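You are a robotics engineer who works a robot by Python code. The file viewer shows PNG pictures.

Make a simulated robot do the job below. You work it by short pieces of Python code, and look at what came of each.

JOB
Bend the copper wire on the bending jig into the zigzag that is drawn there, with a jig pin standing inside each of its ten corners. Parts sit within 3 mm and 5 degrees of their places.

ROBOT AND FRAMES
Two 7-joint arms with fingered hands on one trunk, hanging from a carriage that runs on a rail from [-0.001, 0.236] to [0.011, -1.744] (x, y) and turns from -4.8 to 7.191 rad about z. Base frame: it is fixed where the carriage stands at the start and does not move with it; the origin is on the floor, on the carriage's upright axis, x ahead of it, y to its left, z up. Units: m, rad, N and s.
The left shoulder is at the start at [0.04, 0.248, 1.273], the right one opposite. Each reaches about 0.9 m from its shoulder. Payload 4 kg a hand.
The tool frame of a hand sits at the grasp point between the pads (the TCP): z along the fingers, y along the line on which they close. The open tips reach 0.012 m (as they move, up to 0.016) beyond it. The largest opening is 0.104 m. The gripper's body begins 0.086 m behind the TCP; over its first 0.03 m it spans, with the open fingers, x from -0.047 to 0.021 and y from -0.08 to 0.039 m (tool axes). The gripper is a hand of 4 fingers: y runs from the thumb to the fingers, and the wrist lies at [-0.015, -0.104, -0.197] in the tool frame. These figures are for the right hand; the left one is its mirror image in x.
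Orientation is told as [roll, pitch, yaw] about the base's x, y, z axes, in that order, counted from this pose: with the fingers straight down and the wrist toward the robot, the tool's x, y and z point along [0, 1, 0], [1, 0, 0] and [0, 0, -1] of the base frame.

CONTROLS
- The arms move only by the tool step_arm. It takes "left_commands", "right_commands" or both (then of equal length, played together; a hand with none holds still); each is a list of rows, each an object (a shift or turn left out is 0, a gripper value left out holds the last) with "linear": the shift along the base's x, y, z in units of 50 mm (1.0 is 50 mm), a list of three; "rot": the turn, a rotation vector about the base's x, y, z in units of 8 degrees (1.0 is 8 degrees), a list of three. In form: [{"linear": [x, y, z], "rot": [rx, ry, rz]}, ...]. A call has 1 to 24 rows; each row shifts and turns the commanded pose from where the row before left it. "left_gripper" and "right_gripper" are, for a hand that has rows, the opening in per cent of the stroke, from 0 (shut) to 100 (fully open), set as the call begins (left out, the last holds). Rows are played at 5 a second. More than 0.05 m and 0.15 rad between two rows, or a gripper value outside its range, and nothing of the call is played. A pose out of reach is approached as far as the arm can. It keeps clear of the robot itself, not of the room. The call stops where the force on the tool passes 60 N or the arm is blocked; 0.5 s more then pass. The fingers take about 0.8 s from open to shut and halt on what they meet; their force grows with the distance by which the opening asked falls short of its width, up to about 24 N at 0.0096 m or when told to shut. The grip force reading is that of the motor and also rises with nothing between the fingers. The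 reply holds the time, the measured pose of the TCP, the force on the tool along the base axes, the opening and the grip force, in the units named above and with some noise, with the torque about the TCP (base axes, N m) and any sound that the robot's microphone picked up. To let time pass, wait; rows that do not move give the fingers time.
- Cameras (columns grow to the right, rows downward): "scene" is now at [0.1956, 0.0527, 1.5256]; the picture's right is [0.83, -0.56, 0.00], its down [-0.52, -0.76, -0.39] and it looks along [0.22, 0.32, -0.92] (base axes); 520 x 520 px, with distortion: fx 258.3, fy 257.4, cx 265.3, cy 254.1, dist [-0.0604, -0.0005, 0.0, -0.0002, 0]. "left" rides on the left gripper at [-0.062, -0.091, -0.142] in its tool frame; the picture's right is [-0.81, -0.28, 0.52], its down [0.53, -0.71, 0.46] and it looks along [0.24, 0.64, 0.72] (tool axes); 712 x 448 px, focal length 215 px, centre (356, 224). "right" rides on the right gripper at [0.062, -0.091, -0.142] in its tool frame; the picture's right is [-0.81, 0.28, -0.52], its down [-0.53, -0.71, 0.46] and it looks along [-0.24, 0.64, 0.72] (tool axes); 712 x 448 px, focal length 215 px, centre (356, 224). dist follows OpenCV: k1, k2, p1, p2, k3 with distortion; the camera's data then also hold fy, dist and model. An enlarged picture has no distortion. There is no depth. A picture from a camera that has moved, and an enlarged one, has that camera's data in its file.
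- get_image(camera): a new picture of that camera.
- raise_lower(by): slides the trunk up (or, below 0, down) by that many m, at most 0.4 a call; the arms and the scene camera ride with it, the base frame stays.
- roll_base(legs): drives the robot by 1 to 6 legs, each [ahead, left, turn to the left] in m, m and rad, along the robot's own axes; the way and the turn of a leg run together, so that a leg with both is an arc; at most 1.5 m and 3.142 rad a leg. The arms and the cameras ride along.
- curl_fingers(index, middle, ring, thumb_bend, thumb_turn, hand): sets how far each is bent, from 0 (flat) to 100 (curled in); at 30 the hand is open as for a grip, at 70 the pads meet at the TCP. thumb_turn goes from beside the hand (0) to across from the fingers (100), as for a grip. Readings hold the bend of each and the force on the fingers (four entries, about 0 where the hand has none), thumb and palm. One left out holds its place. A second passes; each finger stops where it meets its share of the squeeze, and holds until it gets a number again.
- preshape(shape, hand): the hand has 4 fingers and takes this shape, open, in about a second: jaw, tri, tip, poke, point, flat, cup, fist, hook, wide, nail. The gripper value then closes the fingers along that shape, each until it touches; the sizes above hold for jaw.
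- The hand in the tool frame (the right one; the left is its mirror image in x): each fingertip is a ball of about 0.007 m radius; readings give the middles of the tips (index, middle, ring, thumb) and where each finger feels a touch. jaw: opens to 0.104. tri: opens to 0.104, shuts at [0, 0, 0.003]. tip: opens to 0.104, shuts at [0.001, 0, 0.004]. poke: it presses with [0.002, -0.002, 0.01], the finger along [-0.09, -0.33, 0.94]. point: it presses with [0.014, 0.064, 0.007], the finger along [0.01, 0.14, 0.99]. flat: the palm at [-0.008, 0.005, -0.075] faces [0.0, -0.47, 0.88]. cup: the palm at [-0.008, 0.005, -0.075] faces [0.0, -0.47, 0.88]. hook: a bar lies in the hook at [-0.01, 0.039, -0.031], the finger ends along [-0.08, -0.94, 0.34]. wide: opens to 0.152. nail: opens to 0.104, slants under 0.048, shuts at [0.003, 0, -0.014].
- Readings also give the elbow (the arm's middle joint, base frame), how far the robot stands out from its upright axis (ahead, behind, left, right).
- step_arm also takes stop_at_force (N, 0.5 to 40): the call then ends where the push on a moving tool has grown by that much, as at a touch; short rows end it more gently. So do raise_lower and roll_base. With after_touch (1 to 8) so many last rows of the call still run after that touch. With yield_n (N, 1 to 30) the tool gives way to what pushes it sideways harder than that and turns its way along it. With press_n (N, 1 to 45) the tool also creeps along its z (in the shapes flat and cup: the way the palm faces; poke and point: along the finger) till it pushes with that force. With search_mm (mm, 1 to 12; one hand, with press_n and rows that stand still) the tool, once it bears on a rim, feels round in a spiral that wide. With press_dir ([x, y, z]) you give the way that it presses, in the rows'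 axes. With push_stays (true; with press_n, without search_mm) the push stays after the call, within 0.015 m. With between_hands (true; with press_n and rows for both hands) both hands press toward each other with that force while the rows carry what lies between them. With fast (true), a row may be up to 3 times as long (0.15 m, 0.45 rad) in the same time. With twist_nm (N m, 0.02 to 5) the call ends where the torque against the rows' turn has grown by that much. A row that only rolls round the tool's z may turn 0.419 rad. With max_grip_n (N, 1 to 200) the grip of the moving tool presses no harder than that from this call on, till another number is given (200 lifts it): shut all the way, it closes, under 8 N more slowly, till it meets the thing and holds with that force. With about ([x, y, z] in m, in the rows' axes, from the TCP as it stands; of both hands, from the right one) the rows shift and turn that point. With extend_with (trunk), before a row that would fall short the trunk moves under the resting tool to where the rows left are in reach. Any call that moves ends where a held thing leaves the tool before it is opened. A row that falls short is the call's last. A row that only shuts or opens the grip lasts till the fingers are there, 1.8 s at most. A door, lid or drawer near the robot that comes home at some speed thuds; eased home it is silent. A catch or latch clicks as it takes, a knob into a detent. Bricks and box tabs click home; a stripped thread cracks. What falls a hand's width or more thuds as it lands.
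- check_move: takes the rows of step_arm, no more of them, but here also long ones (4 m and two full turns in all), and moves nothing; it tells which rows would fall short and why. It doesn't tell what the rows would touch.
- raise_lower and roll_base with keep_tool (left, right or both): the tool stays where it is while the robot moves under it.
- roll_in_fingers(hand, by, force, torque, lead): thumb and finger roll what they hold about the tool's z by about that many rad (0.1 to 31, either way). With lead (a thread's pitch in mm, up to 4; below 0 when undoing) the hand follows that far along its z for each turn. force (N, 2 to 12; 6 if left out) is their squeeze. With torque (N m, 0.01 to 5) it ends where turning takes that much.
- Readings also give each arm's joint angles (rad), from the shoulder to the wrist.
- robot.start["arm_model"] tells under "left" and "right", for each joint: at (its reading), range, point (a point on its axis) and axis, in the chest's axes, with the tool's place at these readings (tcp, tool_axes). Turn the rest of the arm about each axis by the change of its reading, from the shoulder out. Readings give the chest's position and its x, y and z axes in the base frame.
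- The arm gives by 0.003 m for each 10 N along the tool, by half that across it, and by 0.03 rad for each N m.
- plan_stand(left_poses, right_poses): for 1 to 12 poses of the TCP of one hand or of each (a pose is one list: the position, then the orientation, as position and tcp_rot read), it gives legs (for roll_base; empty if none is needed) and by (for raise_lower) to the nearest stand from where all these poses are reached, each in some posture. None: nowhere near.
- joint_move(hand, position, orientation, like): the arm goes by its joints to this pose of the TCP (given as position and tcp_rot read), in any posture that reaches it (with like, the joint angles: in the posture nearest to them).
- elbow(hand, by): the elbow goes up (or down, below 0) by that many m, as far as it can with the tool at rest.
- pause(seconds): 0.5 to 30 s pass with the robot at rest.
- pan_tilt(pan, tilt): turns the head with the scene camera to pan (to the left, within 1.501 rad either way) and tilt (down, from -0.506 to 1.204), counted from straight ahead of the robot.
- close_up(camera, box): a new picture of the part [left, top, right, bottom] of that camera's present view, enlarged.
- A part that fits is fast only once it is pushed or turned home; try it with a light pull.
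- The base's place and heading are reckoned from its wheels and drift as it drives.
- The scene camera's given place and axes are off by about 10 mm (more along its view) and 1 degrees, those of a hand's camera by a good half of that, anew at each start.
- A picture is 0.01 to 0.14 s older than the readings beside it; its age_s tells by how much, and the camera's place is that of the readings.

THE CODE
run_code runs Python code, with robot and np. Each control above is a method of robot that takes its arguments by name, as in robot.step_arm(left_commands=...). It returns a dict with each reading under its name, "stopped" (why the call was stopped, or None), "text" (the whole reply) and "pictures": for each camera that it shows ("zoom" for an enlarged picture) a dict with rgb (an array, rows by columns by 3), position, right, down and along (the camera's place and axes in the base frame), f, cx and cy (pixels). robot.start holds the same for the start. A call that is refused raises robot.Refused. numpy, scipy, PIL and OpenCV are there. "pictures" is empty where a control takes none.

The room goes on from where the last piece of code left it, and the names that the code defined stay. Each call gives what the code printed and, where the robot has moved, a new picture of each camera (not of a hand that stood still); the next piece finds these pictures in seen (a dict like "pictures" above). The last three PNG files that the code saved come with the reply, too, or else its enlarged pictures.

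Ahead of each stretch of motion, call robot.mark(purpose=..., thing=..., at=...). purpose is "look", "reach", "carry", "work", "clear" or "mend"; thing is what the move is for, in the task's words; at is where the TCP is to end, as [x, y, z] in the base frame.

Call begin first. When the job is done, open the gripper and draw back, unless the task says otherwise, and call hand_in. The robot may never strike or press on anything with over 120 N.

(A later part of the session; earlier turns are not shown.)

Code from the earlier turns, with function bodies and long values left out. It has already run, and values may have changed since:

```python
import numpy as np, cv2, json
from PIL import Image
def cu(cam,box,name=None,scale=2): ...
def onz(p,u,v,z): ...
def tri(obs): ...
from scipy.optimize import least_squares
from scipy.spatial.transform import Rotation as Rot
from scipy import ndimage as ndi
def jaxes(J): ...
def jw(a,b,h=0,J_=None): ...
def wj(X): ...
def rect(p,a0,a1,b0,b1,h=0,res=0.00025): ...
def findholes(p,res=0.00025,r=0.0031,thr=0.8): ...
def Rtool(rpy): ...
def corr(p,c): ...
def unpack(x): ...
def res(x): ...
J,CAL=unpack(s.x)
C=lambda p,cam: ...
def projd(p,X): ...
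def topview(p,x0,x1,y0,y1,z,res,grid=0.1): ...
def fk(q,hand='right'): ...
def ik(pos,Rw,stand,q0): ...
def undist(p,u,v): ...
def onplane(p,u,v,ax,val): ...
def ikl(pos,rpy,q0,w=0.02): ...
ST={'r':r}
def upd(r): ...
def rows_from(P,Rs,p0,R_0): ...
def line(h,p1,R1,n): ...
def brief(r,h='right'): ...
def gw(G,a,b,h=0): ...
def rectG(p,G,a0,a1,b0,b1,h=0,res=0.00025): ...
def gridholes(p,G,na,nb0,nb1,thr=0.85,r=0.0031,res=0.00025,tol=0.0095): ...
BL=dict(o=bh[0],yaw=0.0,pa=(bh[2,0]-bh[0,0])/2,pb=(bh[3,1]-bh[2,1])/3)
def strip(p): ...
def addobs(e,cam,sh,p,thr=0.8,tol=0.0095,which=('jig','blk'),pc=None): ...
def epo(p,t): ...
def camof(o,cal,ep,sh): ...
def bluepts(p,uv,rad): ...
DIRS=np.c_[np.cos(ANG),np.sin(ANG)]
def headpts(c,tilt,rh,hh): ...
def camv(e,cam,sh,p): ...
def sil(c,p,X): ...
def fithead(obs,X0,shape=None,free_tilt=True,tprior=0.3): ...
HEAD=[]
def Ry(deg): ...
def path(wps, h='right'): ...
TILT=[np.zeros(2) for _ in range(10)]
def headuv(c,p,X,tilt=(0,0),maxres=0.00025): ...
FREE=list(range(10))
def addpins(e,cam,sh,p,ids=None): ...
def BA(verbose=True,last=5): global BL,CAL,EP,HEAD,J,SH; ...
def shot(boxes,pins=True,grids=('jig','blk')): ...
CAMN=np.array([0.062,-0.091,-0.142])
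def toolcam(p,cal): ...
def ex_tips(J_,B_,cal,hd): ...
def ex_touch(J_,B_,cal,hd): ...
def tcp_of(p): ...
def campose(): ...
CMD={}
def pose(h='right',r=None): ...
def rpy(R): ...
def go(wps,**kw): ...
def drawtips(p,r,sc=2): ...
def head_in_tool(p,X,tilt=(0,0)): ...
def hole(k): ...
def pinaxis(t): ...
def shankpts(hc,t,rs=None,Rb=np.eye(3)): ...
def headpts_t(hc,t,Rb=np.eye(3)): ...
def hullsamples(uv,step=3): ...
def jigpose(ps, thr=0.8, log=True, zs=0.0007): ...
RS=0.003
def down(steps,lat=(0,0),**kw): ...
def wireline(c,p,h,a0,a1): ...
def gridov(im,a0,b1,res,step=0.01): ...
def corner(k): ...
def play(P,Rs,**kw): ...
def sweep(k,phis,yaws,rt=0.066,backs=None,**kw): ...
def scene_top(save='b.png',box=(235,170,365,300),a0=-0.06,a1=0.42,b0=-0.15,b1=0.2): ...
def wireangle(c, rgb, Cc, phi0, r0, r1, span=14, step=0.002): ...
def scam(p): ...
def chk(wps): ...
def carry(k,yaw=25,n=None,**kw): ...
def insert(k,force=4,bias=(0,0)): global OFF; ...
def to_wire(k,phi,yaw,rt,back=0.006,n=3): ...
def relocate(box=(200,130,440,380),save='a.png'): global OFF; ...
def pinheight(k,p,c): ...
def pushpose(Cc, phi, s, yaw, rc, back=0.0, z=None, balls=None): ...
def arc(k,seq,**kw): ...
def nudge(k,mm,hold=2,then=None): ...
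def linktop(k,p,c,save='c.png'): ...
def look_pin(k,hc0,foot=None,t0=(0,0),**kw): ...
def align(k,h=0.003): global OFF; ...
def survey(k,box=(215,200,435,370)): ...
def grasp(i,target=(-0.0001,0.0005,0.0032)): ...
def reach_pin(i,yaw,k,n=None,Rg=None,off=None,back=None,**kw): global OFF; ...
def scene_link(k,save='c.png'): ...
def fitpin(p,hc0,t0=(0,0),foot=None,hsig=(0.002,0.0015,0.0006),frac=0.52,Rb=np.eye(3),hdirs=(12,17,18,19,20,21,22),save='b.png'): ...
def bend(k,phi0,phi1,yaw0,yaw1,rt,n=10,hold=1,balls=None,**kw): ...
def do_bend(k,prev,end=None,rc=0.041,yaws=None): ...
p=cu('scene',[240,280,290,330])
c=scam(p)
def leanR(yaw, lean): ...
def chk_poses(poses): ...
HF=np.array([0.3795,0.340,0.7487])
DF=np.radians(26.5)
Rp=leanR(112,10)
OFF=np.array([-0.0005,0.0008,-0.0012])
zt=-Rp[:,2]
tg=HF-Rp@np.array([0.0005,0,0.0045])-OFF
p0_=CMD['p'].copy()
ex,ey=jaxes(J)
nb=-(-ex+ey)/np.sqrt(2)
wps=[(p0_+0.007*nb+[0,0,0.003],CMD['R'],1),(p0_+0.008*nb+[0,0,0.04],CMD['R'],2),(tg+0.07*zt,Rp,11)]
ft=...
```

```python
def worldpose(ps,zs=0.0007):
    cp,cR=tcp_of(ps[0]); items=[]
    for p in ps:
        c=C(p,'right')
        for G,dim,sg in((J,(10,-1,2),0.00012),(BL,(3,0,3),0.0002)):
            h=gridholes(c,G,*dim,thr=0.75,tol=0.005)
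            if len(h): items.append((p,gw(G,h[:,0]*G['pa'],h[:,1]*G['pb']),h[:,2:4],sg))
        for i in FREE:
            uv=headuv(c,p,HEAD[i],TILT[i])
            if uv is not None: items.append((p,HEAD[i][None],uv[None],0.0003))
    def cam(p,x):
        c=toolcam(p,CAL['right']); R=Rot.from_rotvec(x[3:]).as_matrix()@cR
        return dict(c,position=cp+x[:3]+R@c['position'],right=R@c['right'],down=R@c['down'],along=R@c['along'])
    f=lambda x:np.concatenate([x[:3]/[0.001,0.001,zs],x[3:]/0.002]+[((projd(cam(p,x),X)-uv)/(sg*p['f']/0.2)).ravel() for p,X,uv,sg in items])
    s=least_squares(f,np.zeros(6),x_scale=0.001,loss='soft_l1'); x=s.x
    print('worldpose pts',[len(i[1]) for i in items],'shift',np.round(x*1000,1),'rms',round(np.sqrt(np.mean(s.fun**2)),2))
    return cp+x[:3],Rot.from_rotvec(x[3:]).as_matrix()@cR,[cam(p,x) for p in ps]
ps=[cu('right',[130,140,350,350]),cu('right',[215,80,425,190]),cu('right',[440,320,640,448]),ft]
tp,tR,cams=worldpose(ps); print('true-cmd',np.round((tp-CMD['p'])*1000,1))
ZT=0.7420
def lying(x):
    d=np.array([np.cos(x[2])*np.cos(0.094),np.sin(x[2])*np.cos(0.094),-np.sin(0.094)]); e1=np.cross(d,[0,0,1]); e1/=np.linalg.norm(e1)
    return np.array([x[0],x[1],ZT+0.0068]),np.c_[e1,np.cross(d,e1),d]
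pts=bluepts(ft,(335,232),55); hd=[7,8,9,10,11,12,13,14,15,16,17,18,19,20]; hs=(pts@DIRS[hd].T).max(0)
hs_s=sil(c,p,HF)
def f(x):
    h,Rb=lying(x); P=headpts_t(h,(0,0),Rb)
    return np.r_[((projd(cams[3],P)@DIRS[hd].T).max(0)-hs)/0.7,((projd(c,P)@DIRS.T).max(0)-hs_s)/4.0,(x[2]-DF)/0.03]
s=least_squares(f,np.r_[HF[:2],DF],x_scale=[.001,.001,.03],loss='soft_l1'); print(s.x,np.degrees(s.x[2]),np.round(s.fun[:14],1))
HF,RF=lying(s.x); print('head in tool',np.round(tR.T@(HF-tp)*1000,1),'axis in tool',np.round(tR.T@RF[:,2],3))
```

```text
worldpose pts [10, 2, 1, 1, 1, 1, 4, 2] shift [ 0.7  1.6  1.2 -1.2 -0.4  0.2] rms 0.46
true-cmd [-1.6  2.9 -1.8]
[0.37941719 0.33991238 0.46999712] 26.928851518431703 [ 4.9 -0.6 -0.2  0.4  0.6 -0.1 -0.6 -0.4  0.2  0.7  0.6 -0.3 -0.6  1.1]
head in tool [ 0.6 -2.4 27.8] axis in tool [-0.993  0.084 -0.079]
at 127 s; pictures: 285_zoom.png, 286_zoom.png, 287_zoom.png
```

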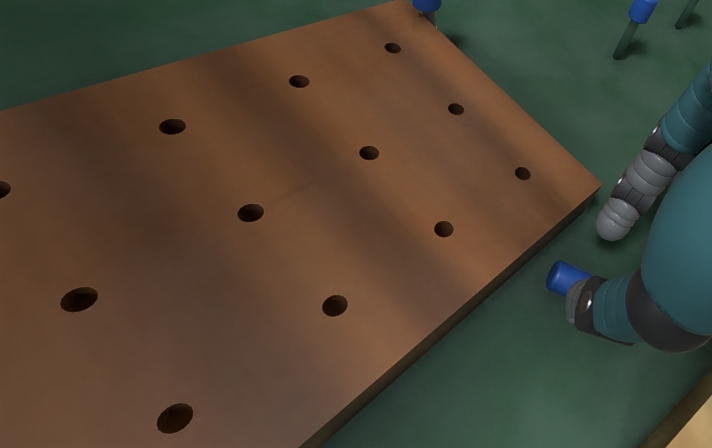

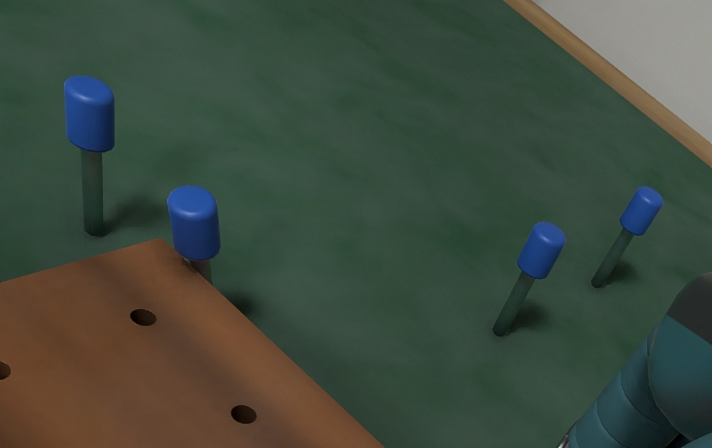

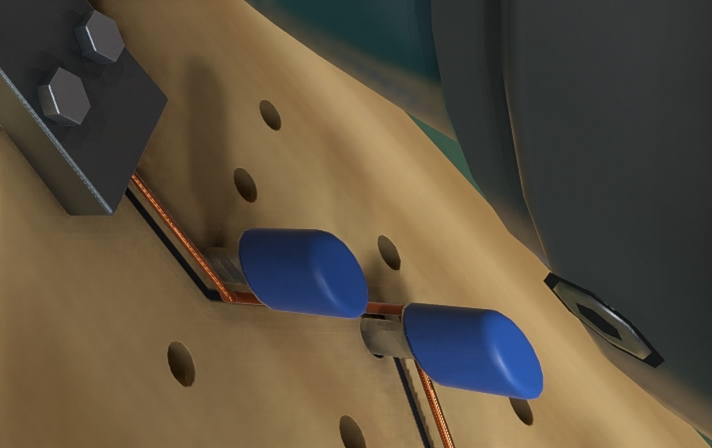

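```python
OFF=tp-CMD['p']; Rp=leanR(116,9); zt=-Rp[:,2]
ball=HF.copy(); ball[2]=ZT+0.0076
tg=ball-Rp@np.array([0.0,-0.0017,0.0035])-OFF
r=go([(tg+0.012*zt,Rp,1),(tg+0.002*zt,Rp,2),(tg,Rp,1),(tg,Rp,1)])
print(r['right_fingertips'],r.get('right_touch'))
ft=cu('right',[305,215,395,305]); Image.fromarray(drawtips(ft,r)).save('a.png')
ps=[cu('right',[130,120,350,330]),ft]; tp,tR,cams=worldpose(ps); print('head in tool',np.round(tR.T@(HF-tp)*1000,1),'true-cmd',np.round((tp-CMD['p'])*1000,1))
```

```text
t 128.0 stop None pos [0.3813, 0.3379, 0.7529] rot [0.156, -0.003, 2.02] F [1.6, -0.4, 0.4] T [0.0, 0.03, 0.0] open 0.0218 grip 0.2 ff [1.7, 0.0, 0.0, 0.1, 0.0, 0.0] chest 1.273
  extra {'right_touch': [[0.004, 0.0301, -0.0167], None, None, None], "right joints allow a turn about the tool's z of": [2.793, -2.793]}
   cam-cmd mm [-1.   1.9 -1.9] mrad [ 4.   0.2 -2.7] read-cmd [ 0.6 -0.9 -1.9]
[[0.0009, 0.0167, 0.0044], [-0.0086, -0.0049, -0.0469], [-0.025, -0.0054, -0.0556], [0.0002, -0.0197, 0.003]] [[0.004, 0.0301, -0.0167], None, None, None]
worldpose pts [11, 1, 1] shift [-0.   0.   0.3 -1.4 -1.  -1.4] rms 0.32
head in tool [-0.1 -0.6  4.5] true-cmd [-1.   2.  -1.6]
at 128 s; pictures: scene, right, a.png
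```

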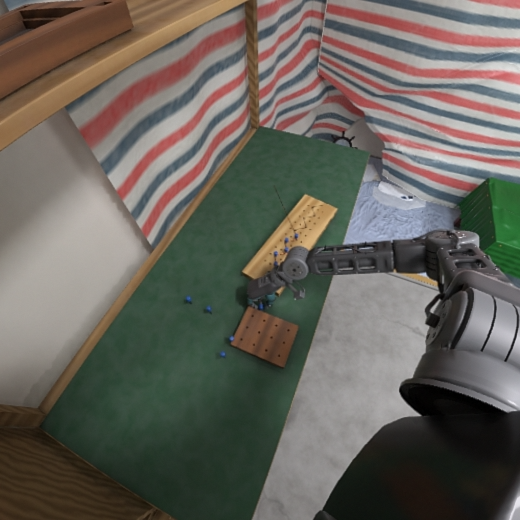

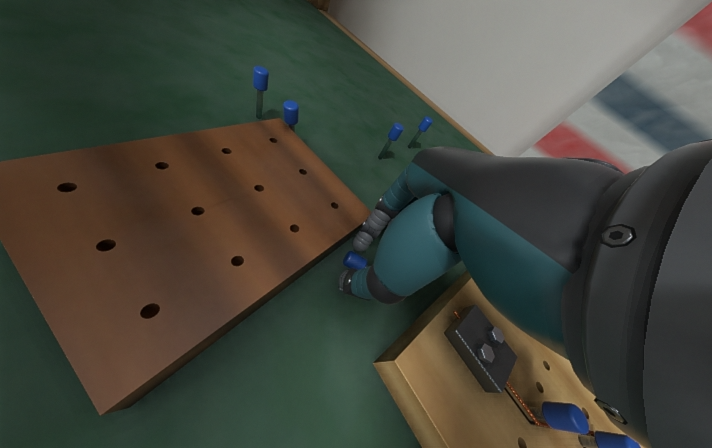

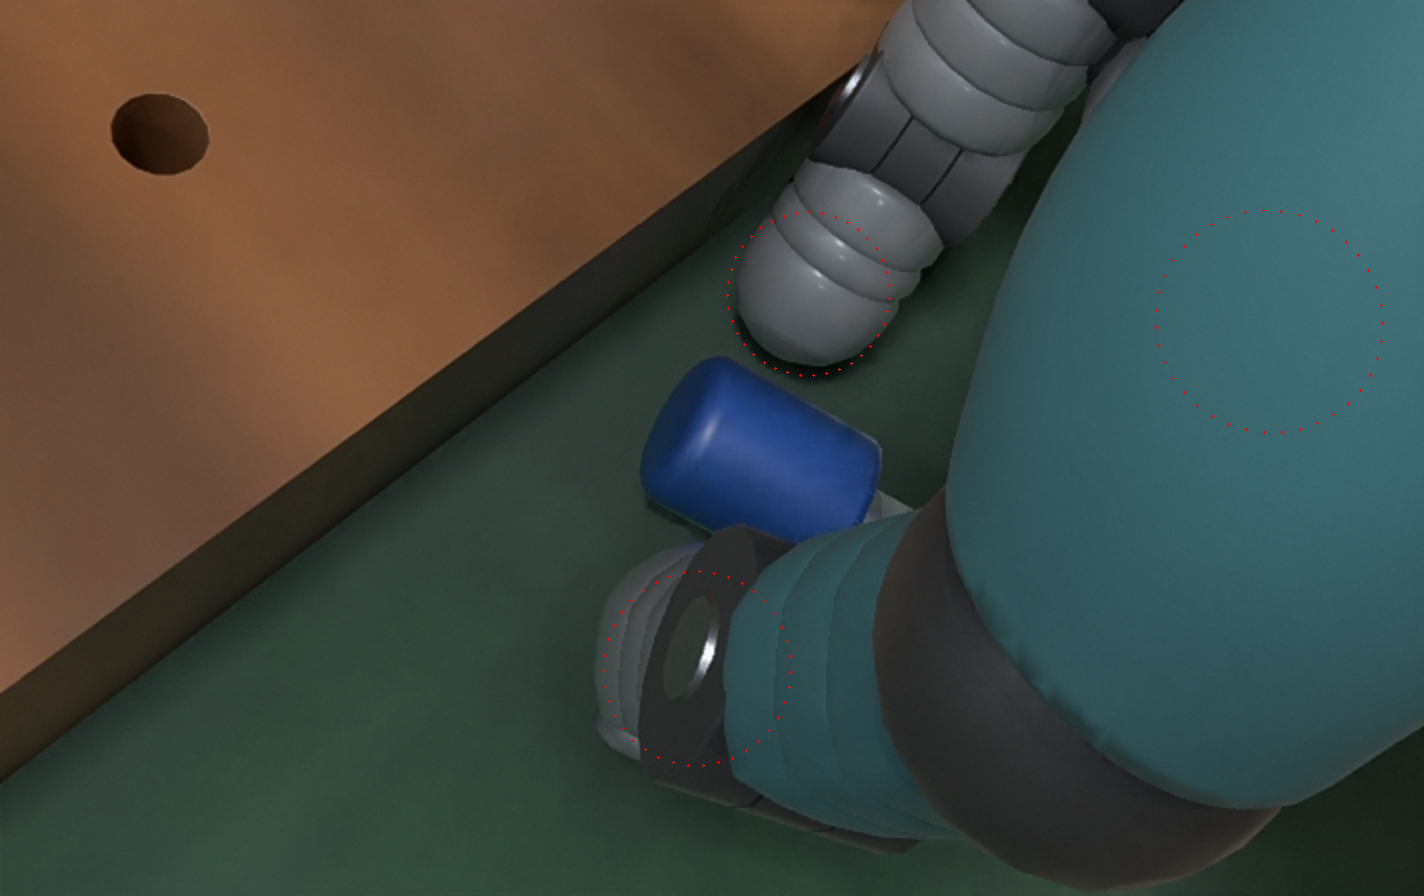

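```python
tg=CMD['p']+[0,0,-0.0008]
r=go([(tg,Rp,1),(tg,Rp,3)],right_gripper=0,max_grip_n=5)
print(r['right_fingertips'],r.get('right_touch'))
ft=cu('right',[305,215,395,305]); Image.fromarray(drawtips(ft,r)).save('a.png')
```

```text
t 129.8 stop None pos [0.3813, 0.3379, 0.753] rot [0.156, -0.003, 2.02] F [-0.8, -1.6, 0.5] T [0.01, 0.04, -0.01] open 0.005 grip 4.7 ff [4.9, 0.0, 0.0, 0.0, 4.9, 0.0] chest 1.273
  extra {'left_mean force': [0.04, 0.0, 0.08], 'right_mean force': [0.07, -0.28, 0.49], 'right_touch': [[-0.0004, 0.0062, 0.0064], None, None, [0.0, -0.0059, 0.0062]], "right joints allow a turn about the tool's z of": [2.793, -2.793]}
   cam-cmd mm [-1.1  1.9 -1. ] mrad [ 3.9  0.2 -2. ] read-cmd [ 0.6 -0.9 -1. ]
[[0.0011, 0.0109, 0.0041], [-0.0094, -0.0032, -0.0544], [-0.0249, -0.0061, -0.0626], [0.0006, -0.0107, 0.0035]] [[-0.0004, 0.0062, 0.0064], None, None, [0.0, -0.0059, 0.0062]]
at 130 s; pictures: scene, right, a.png
```

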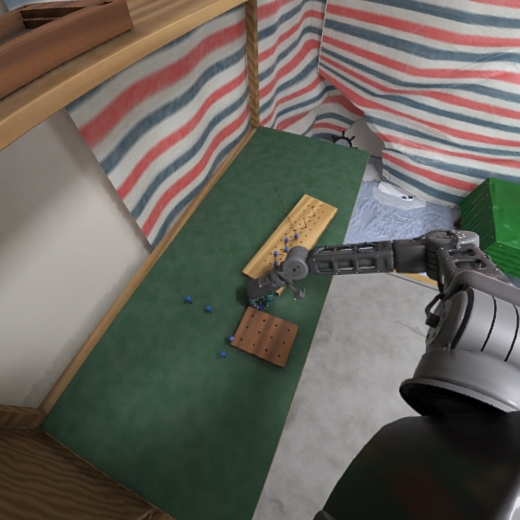

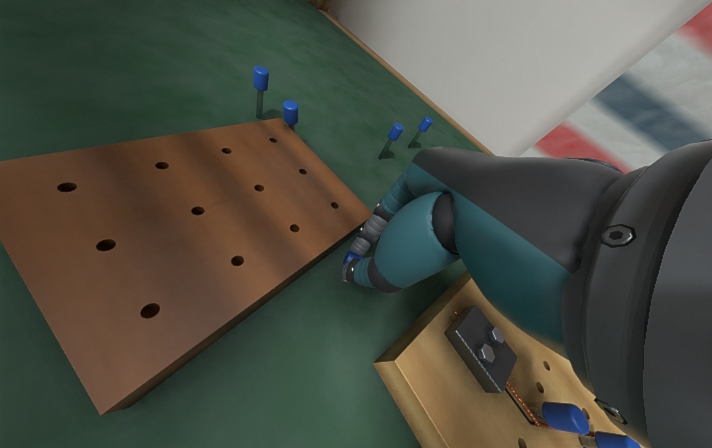

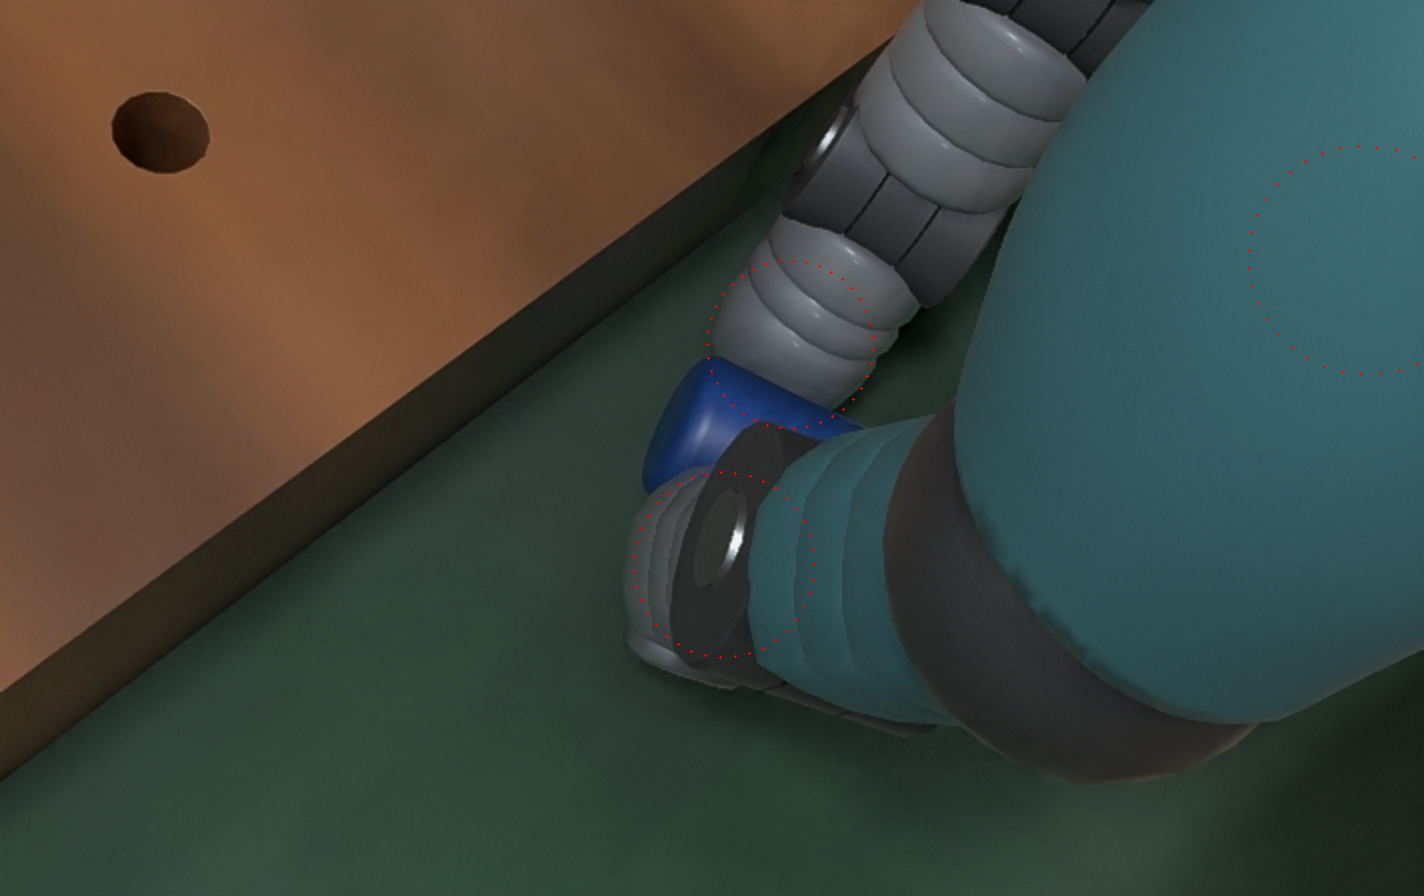

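```python
p=cu('scene',[232,250,292,310]); c=scam(p)
im=rectG(c,J,-0.11,-0.03,-0.07,0.1,0,0.0002); g=im[100:300,:,0].astype(float).mean(0); i=np.argmax(np.gradient(ndi.gaussian_filter1d(g,1.5))); AEND=-0.11+i*0.0002; print('end face a',AEND)
HC=np.array([-0.0001,0.0,0.0048]); AX=np.array([-0.998,0.015,-0.063])
YW=np.degrees(J['yaw'])+90; Rq=leanR(YW,40); BW=0.048
tipw=jw(AEND-0.009,BW,-0.019); tg=tipw-Rq@(HC+0.04*AX)-OFF; print(np.round(Rq@AX,3),np.round(tg,4))
robot.mark(purpose='mend',thing='toppled jig pin (swing it upright against the jig)',at=[float(v) for v in tg+OFF])
p0_=CMD['p'].copy(); ex,ey=jaxes(J)
wps=[(p0_+[0.002,0,0.008],CMD['R'],1),(p0_+[0.005,0.003,0.035],CMD['R'],2),(tg-0.006*ex+[0,0,0.012],Rq,7),(tg,Rq,2),(tg,Rq,1)]
if chk(wps):
    r=go(wps); print(r['right_fingertips'],r.get('right_touch'))
    ft=cu('right',[305,215,415,315]); Image.fromarray(drawtips(ft,r)).save('a.png')
    u,v=projd(scam(r['pictures']['scene']),tg)[0]; sp=cu('scene',[int(u-25),int(v-28),int(u+25),int(v+22)],'b.png',2)
```

```text
end face a -0.08
[ 0.794 -0.132 -0.593] [0.4216 0.4141 0.7811]
Traceback (most recent call last):
  File "code74", line 10, in <module>
    if chk(wps):
       ~~~^^^^^
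  File "code39", line 4, in chk
    t=robot.check_move(right_commands=path(wps))['text'].split('\n')[0]
                                      ~~~~^^^^^
  File "code19", line 12, in path
    assert len(rows)<=24 and max(np.linalg.norm(x['linear']) for x in rows)<=1.0 and max(np.linalg.norm(x['rot']) for x in rows)<=1.07,(len(rows),max(np.linalg.norm(x['linear']) for x in rows),max(np.linalg.norm(x['rot']) for x in rows))
           ^^^^^^^^^^^^^^^^^^^^^^^^^^^^^^^^^^^^^^^^^^^^^^^^^^^^^^^^^^^^^^^^^^^^^^^^^^^^^^^^^^^^^^^^^^^^^^^^^^^^^^^^^^^^^^^^^^^^^^^^^^^
AssertionError: (13, np.float64(0.2976602225111027), np.float64(1.0987685460094987))
at 130 s; pictures: 297_zoom.png
```

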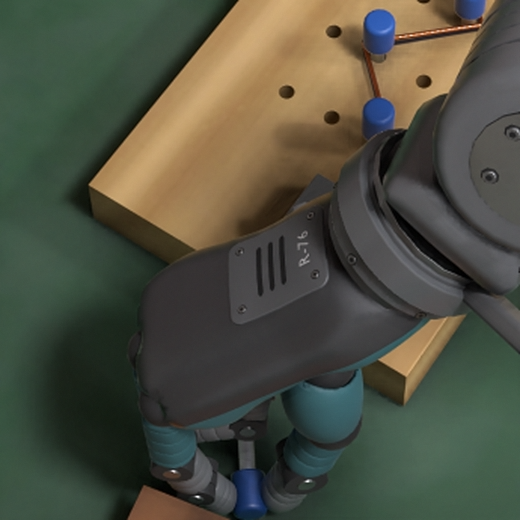

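```python
wps=[(p0_+[0.002,0,0.008],CMD['R'],1),(p0_+[0.005,0.003,0.035],CMD['R'],2),(tg-0.006*ex+[0,0,0.012],Rq,8),(tg,Rq,2),(tg,Rq,1)]
if chk(wps):
    r=go(wps); print(r['right_fingertips'],r.get('right_touch'))
    ft=cu('right',[305,215,415,315]); Image.fromarray(drawtips(ft,r)).save('a.png')
    u,v=projd(scam(r['pictures']['scene']),tg)[0]; sp=cu('scene',[int(u-25),int(v-28),int(u+25),int(v+22)],'b.png',2)
```

```text
t 132.7 stop None pos [0.4224, 0.4126, 0.7799] rot [0.698, -0.002, 1.391] F [0.1, -0.9, 0.1] T [-0.01, 0.0, 0.0] open 0.005 grip 5.1 ff [4.8, 0.0, 0.0, 0.0, 4.7, 0.0] chest 1.273
  extra {'right_touch': [[-0.0007, 0.0076, 0.0062], None, None, [0.0004, -0.0054, 0.0056]], "right joints allow a turn about the tool's z of": [0.175, -1.571]}
   cam-cmd mm [-0.9  1.2 -1.1] mrad [ 1.3 -2.8  3.3] read-cmd [ 0.8 -1.5 -1.2]
[[0.0011, 0.0109, 0.0041], [-0.0081, -0.0026, -0.0572], [-0.0242, -0.0044, -0.0638], [0.0006, -0.0107, 0.0035]] [[-0.0007, 0.0076, 0.0062], None, None, [0.0004, -0.0054, 0.0056]]
Traceback (most recent call last):
  File "code75", line 6, in <module>
    u,v=projd(scam(r['pictures']['scene']),tg)[0]; sp=cu('scene',[int(u-25),int(v-28),int(u+25),int(v+22)],'b.png',2)
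                   ~~~~~~~~~~~~~^^^^^^^^^
KeyError: 'scene'
at 133 s; pictures: scene, right, a.png
```

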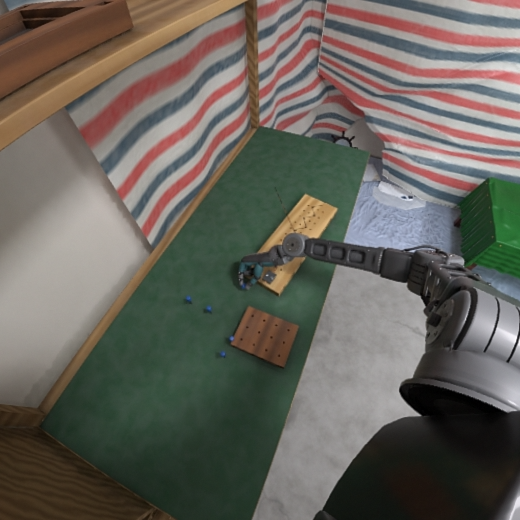

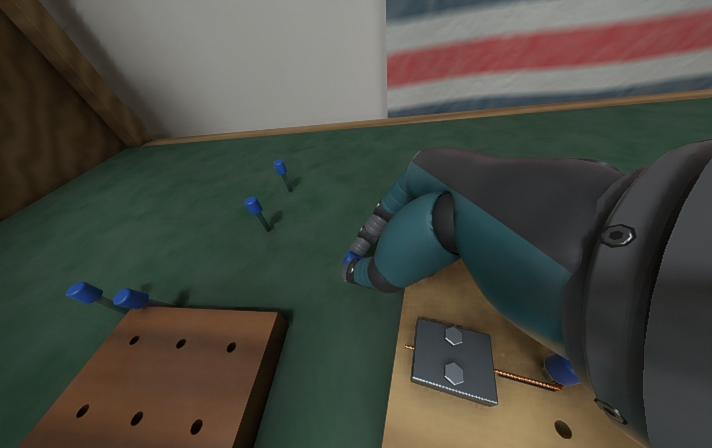

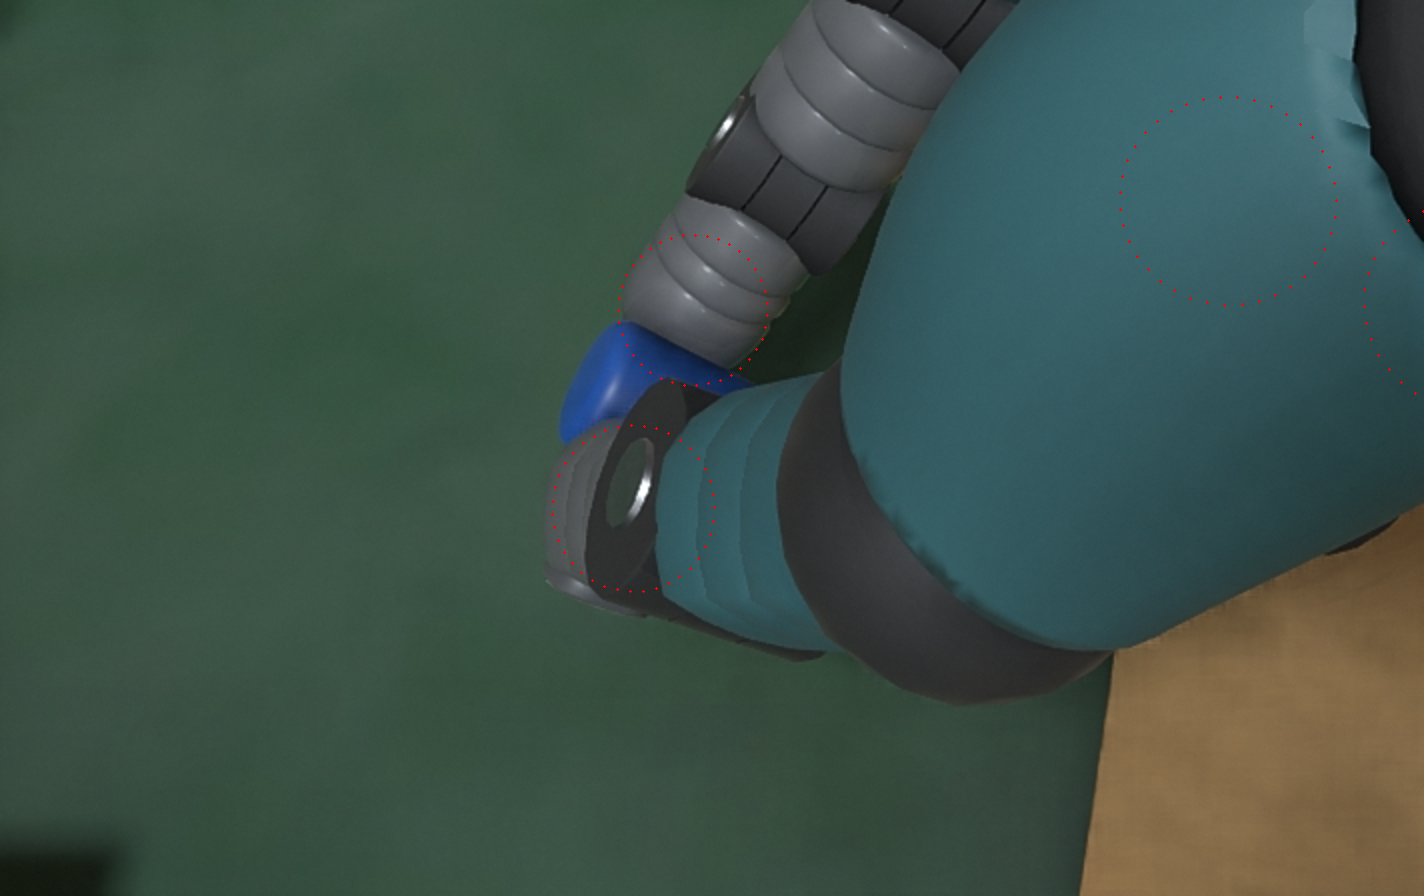

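```python
OFF=np.array([-0.0009,0.0015,-0.0012])
def pivot_pose(t,gap=0.0):
    th=np.radians(36.4+(90-36.4)*t); lean=40*(1-t); R=leanR(YW,lean)
    a=AEND-gap-0.003*np.sin(th)-0.04*np.cos(th); h=-0.019+0.005*t+0.04*np.sin(th)
    return jw(a,BW-0.0006,h)-R@HC-OFF,R
W=[pivot_pose(0,0.002)]+[pivot_pose(t) for t in (0.02,0.1,0.2,0.3,0.4,0.48,0.5)]
r=play([w[0] for w in W],[w[1] for w in W],max_grip_n=4); print(r['right_fingertips'],r.get('right_touch'))
ft=cu('right',[305,215,415,315]); Image.fromarray(drawtips(ft,r)).save('a.png')
sp=cu('scene',[222,250,272,300],'b.png',2)
```

```text
t 134.1 stop stopped in row 6 (right hand): the held thing left the tool; the commanded pose is now the measured one pos [0.4325, 0.4127, 0.7846] rot [0.574, 0.001, 1.394] F [-0.1, -0.2, 0.2] T [-0.01, 0.01, -0.01] open 0.0 grip 3.6 ff [0.0, 0.0, 0.0, 0.0, 0.1, 0.1] chest 1.273
  extra {"right joints allow a turn about the tool's z of": [0.0, -1.92], 'stopped in row 6 (right hand)': 'the held thing left the tool; the commanded pose is now the measured one'}
   cam-cmd mm [-10.6   2.4 -11.4] mrad [ 38.  221.1   4.6]
[[0.0011, 0.0068, 0.0043], [-0.009, -0.0046, -0.0473], [-0.0247, -0.0062, -0.0551], [-0.0004, -0.0064, 0.0034]] None
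at 134 s; pictures: scene, right, a.png, b.png
```

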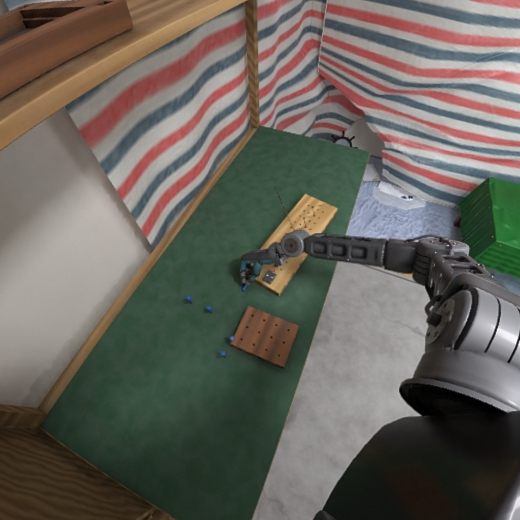

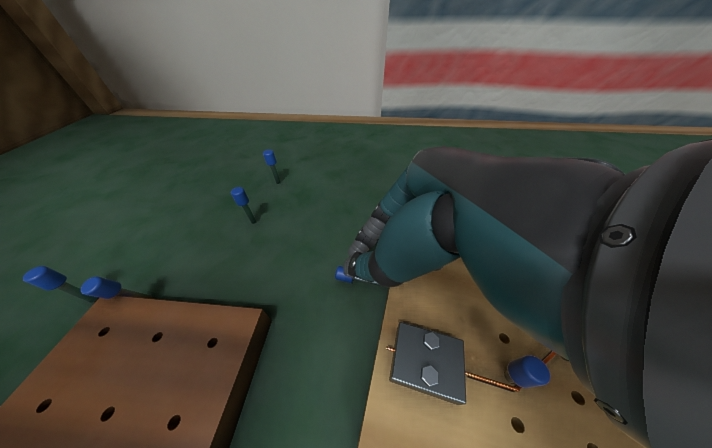

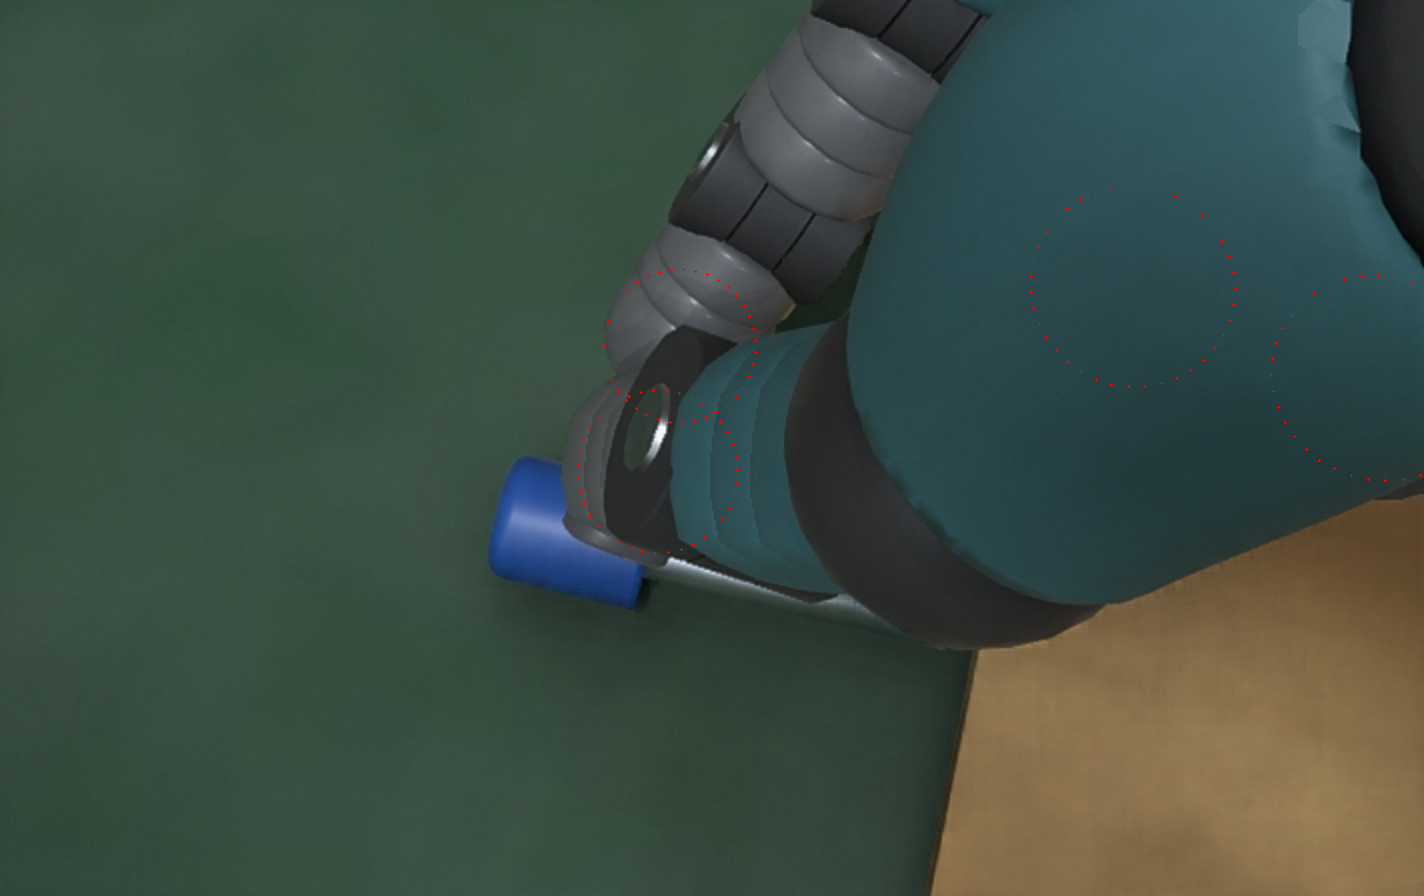

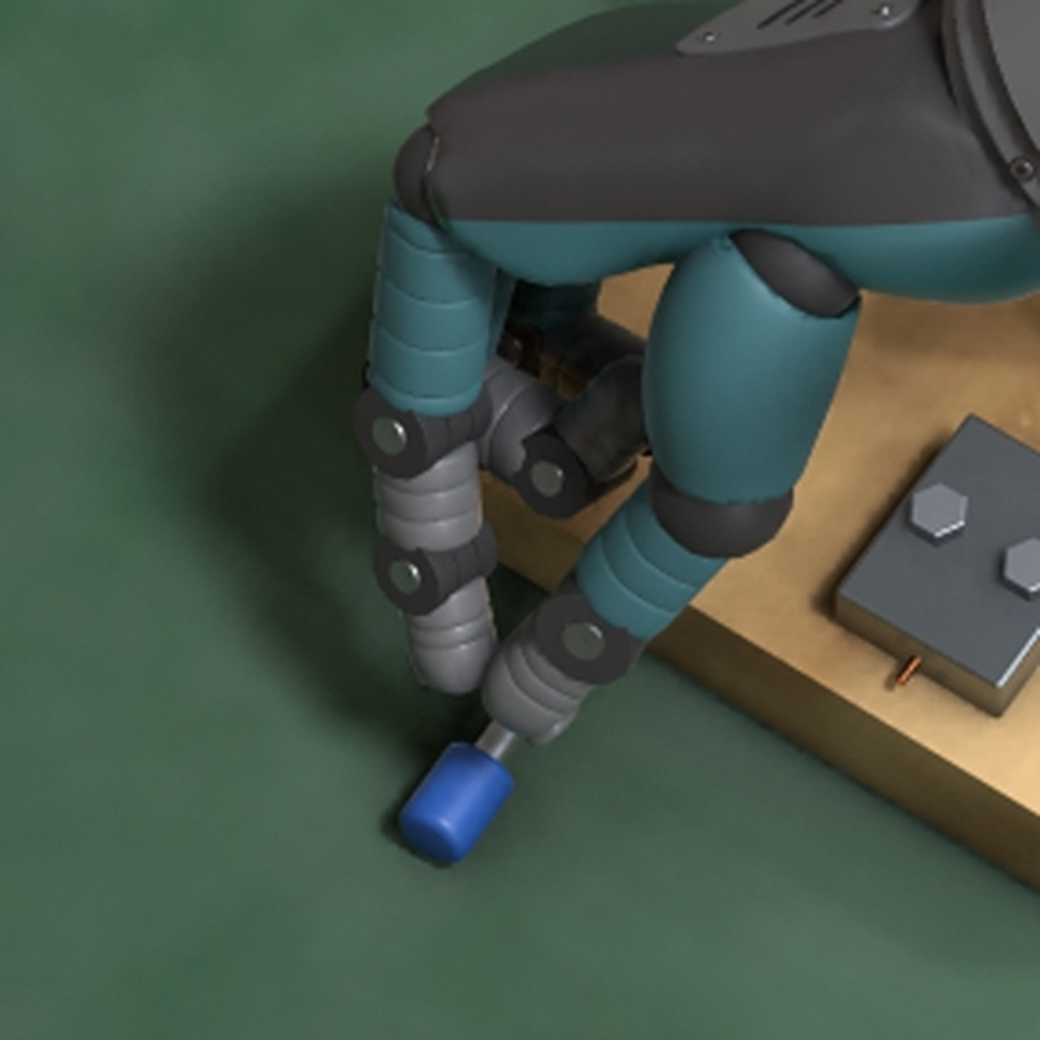

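```python
r=ST['r']; cp,cR=campose()
CMD.update(p=np.array(r['right_position'])+0.0,R=Rtool(r['right_tcp_rot']))
ps=[cu('right',[20,250,260,448]),cu('right',[200,130,320,240]),cu('right',[470,320,640,448]),cu('right',[315,240,405,305])]
tp,tR,cams=worldpose(ps); OFF=tp-CMD['p']; print('true-cmd',np.round(OFF*1000,1),r['right_joint angles'])
sp=cu('scene',[222,262,272,312]); cs=scam(sp)
H0=onz(cams[3],*projd(toolcam(ps[3],CAL['right']),np.zeros(3))[0],ZT+0.0068)
H0=onz(dict(cams[3],f=ft['f'],cx=ft['cx'],cy=ft['cy']),565/2,535/2,ZT+0.0068); print(H0)
uv=projd(cams[3],H0)[0]; pts=bluepts(ps[3],uv,55); hd=[4,5,6,7,8,9,10,11,12,13,14,15,16,17]; hs=(pts@DIRS[hd].T).max(0); hs_s=sil(cs,sp,H0)
def f(x):
    h,Rb=lying(x); P=headpts_t(h,(0,0),Rb)
    return np.r_[((projd(cams[3],P)@DIRS[hd].T).max(0)-hs)/0.7,((projd(cs,P)@DIRS.T).max(0)-hs_s-DIRS@x[3:5])/0.3,x[3:5]/2.0]
s=least_squares(f,np.r_[H0[:2],-0.18,0,0],x_scale=[.001,.001,.03,1,1],loss='soft_l1'); print(s.x,np.degrees(s.x[2]),np.round(s.fun[:14],1))
HF,RF=lying(s.x); DF=s.x[2]
out=np.array(Image.fromarray(ps[3]['rgb']).resize((1424,896),Image.BICUBIC))
for PP in (shankpts(HF,(0,0),RS,RF),headpts_t(HF,(0,0),RF)):
    for u,v in hullsamples(projd(cams[3],PP),7)[0]: cv2.circle(out,(int(2*u+1),int(2*v+1)),1,(255,0,0),-1)
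Image.fromarray(out).save('a.png')
for L in (30,38,45):
    R=leanR(np.degrees(DF)+90,-L); T=HF+[0,0,0.001]-R@[0,0,0.0035]
    print(L,'camera',np.round(T+R@CAMN,3),'wrist',np.round(T+R@[-0.015,-0.104,-0.197],3))
L=38; Rp=leanR(np.degrees(DF)+90,-L); T=HF-Rp@[0,0,0.0035]
for yaw in (40,20,0):
    Ri=leanR(yaw,84.6-L); Ti=hole(5)+[0,0,0.05]
    print(yaw,chk_poses([(CMD['p']+[0,0,0.02],leanR(80,10)),(T-0.03*Rp[:,2],Rp),(T,Rp),(T+[0,0,0.09],Rp),(0.5*(T+Ti)+[0,0,0.08],leanR(40+yaw/2,0)),(Ti+[0,0,0.02],Ri),(Ti-[0,0,0.032],Ri)]).split('\n')[0])
```

```text
worldpose pts [6, 1, 1, 1, 1, 3] shift [ 0.   0.3 -0.3 -0.4  0.3 -0.2] rms 0.53
true-cmd [-3.5  2.  -0.5] [-0.082, 0.963, -0.33, 1.587, 1.573, -0.545, -0.066]
[0.41521531 0.4190231  0.7488    ]
[ 0.41642421  0.41957533 -0.12539539  0.065566    0.8484826 ] -7.184626377444137 [-0.2  0.2  0.4 -1.9 -0.6  0.5  1.1  0.5 -0.2 -0.8 -1.1  0.1  0.6 -0.2]
30 camera [0.28  0.345 0.845] wrist [0.317 0.327 0.931]
38 camera [0.268 0.347 0.826] wrist [0.293 0.33  0.917]
45 camera [0.259 0.348 0.809] wrist [0.273 0.333 0.902]
40 every row is in reach
20 every row is in reach
0 every row is in reach
at 134 s; pictures: scene, a.png
```

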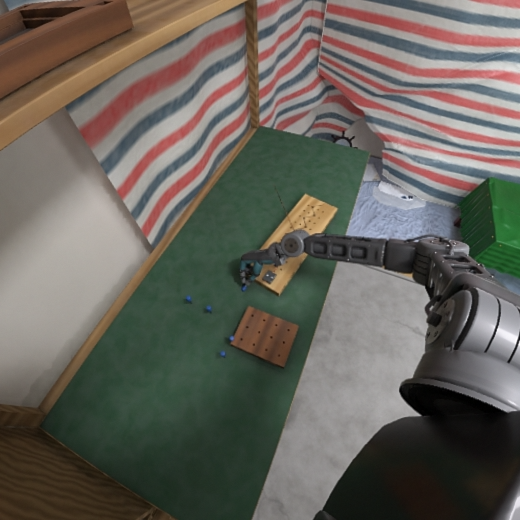

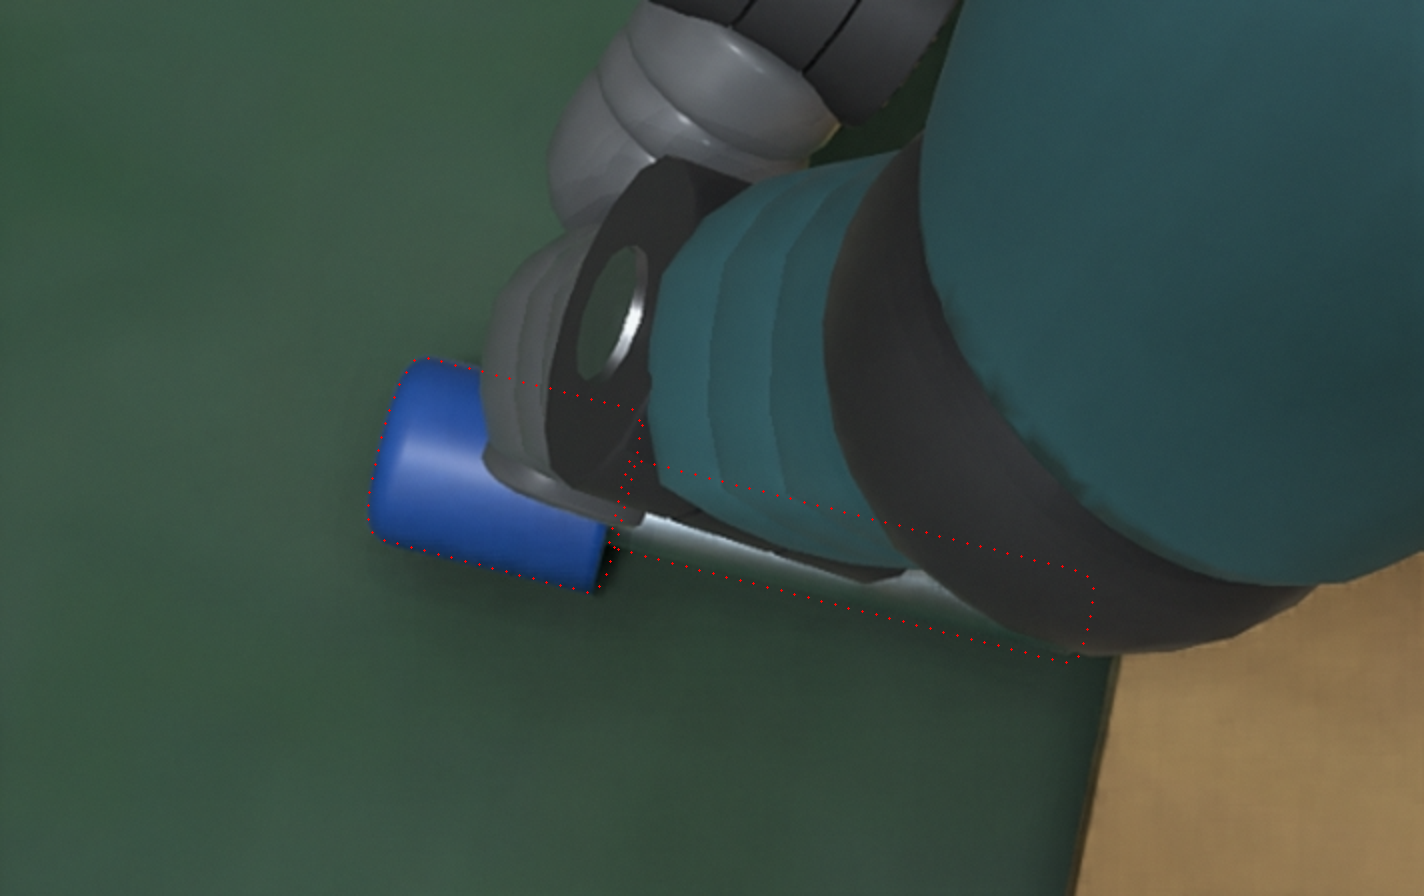

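```python
OFF=np.array([-0.0015,0.0018,-0.001]); CMD['p']=tp-OFF
Rp=leanR(np.degrees(DF)+90,-35); ball=HF.copy(); ball[2]=ZT+0.0068
tg=ball-Rp@np.array([0.0003,-0.001,0.0035])-OFF
robot.mark(purpose='mend',thing='toppled jig pin (grip it with the hand tilted)',at=[float(v) for v in tg+OFF])
wps=[(0.5*(CMD['p']+tg)+[-0.006,0,0.022],leanR(81,-2),5),(tg+[-0.004,0,0.02],Rp,5),(tg+[0,0,0.012],Rp,1),(tg+[0,0,0.012],Rp,1)]
if chk(wps):
    r=go(wps,right_gripper=22); print(r['right_fingertips'],r['right_joint angles'])
    ft=cu('right',[305,215,405,305]); Image.fromarray(drawtips(ft,r)).save('a.png')
    sp=cu('scene',[200,260,290,350],'b.png',2)
```

```text
t 136.8 stop None pos [0.4166, 0.4198, 0.7639] rot [-0.603, -0.002, 1.441] F [0.5, -0.5, 0.8] T [0.01, -0.01, 0.03] open 0.022 grip 0.2 ff [0.0, 0.0, 0.0, 0.0, 0.0, 0.0] chest 1.273
  extra {"right joints allow a turn about the tool's z of": [2.967, -3.84]}
   cam-cmd mm [-1.7  1.1 -0.6] mrad [ 4.5  5.2 -4. ] read-cmd [ 0.3  0.8 -0.9]
[[-0.0002, 0.0187, 0.0041], [-0.009, -0.0046, -0.0473], [-0.0247, -0.0062, -0.0551], [-0.0004, -0.0192, 0.0029]] [0.094, 0.677, -0.684, 1.791, -0.279, -1.229, 0.611]
at 137 s; pictures: scene, right, a.png, b.png
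```

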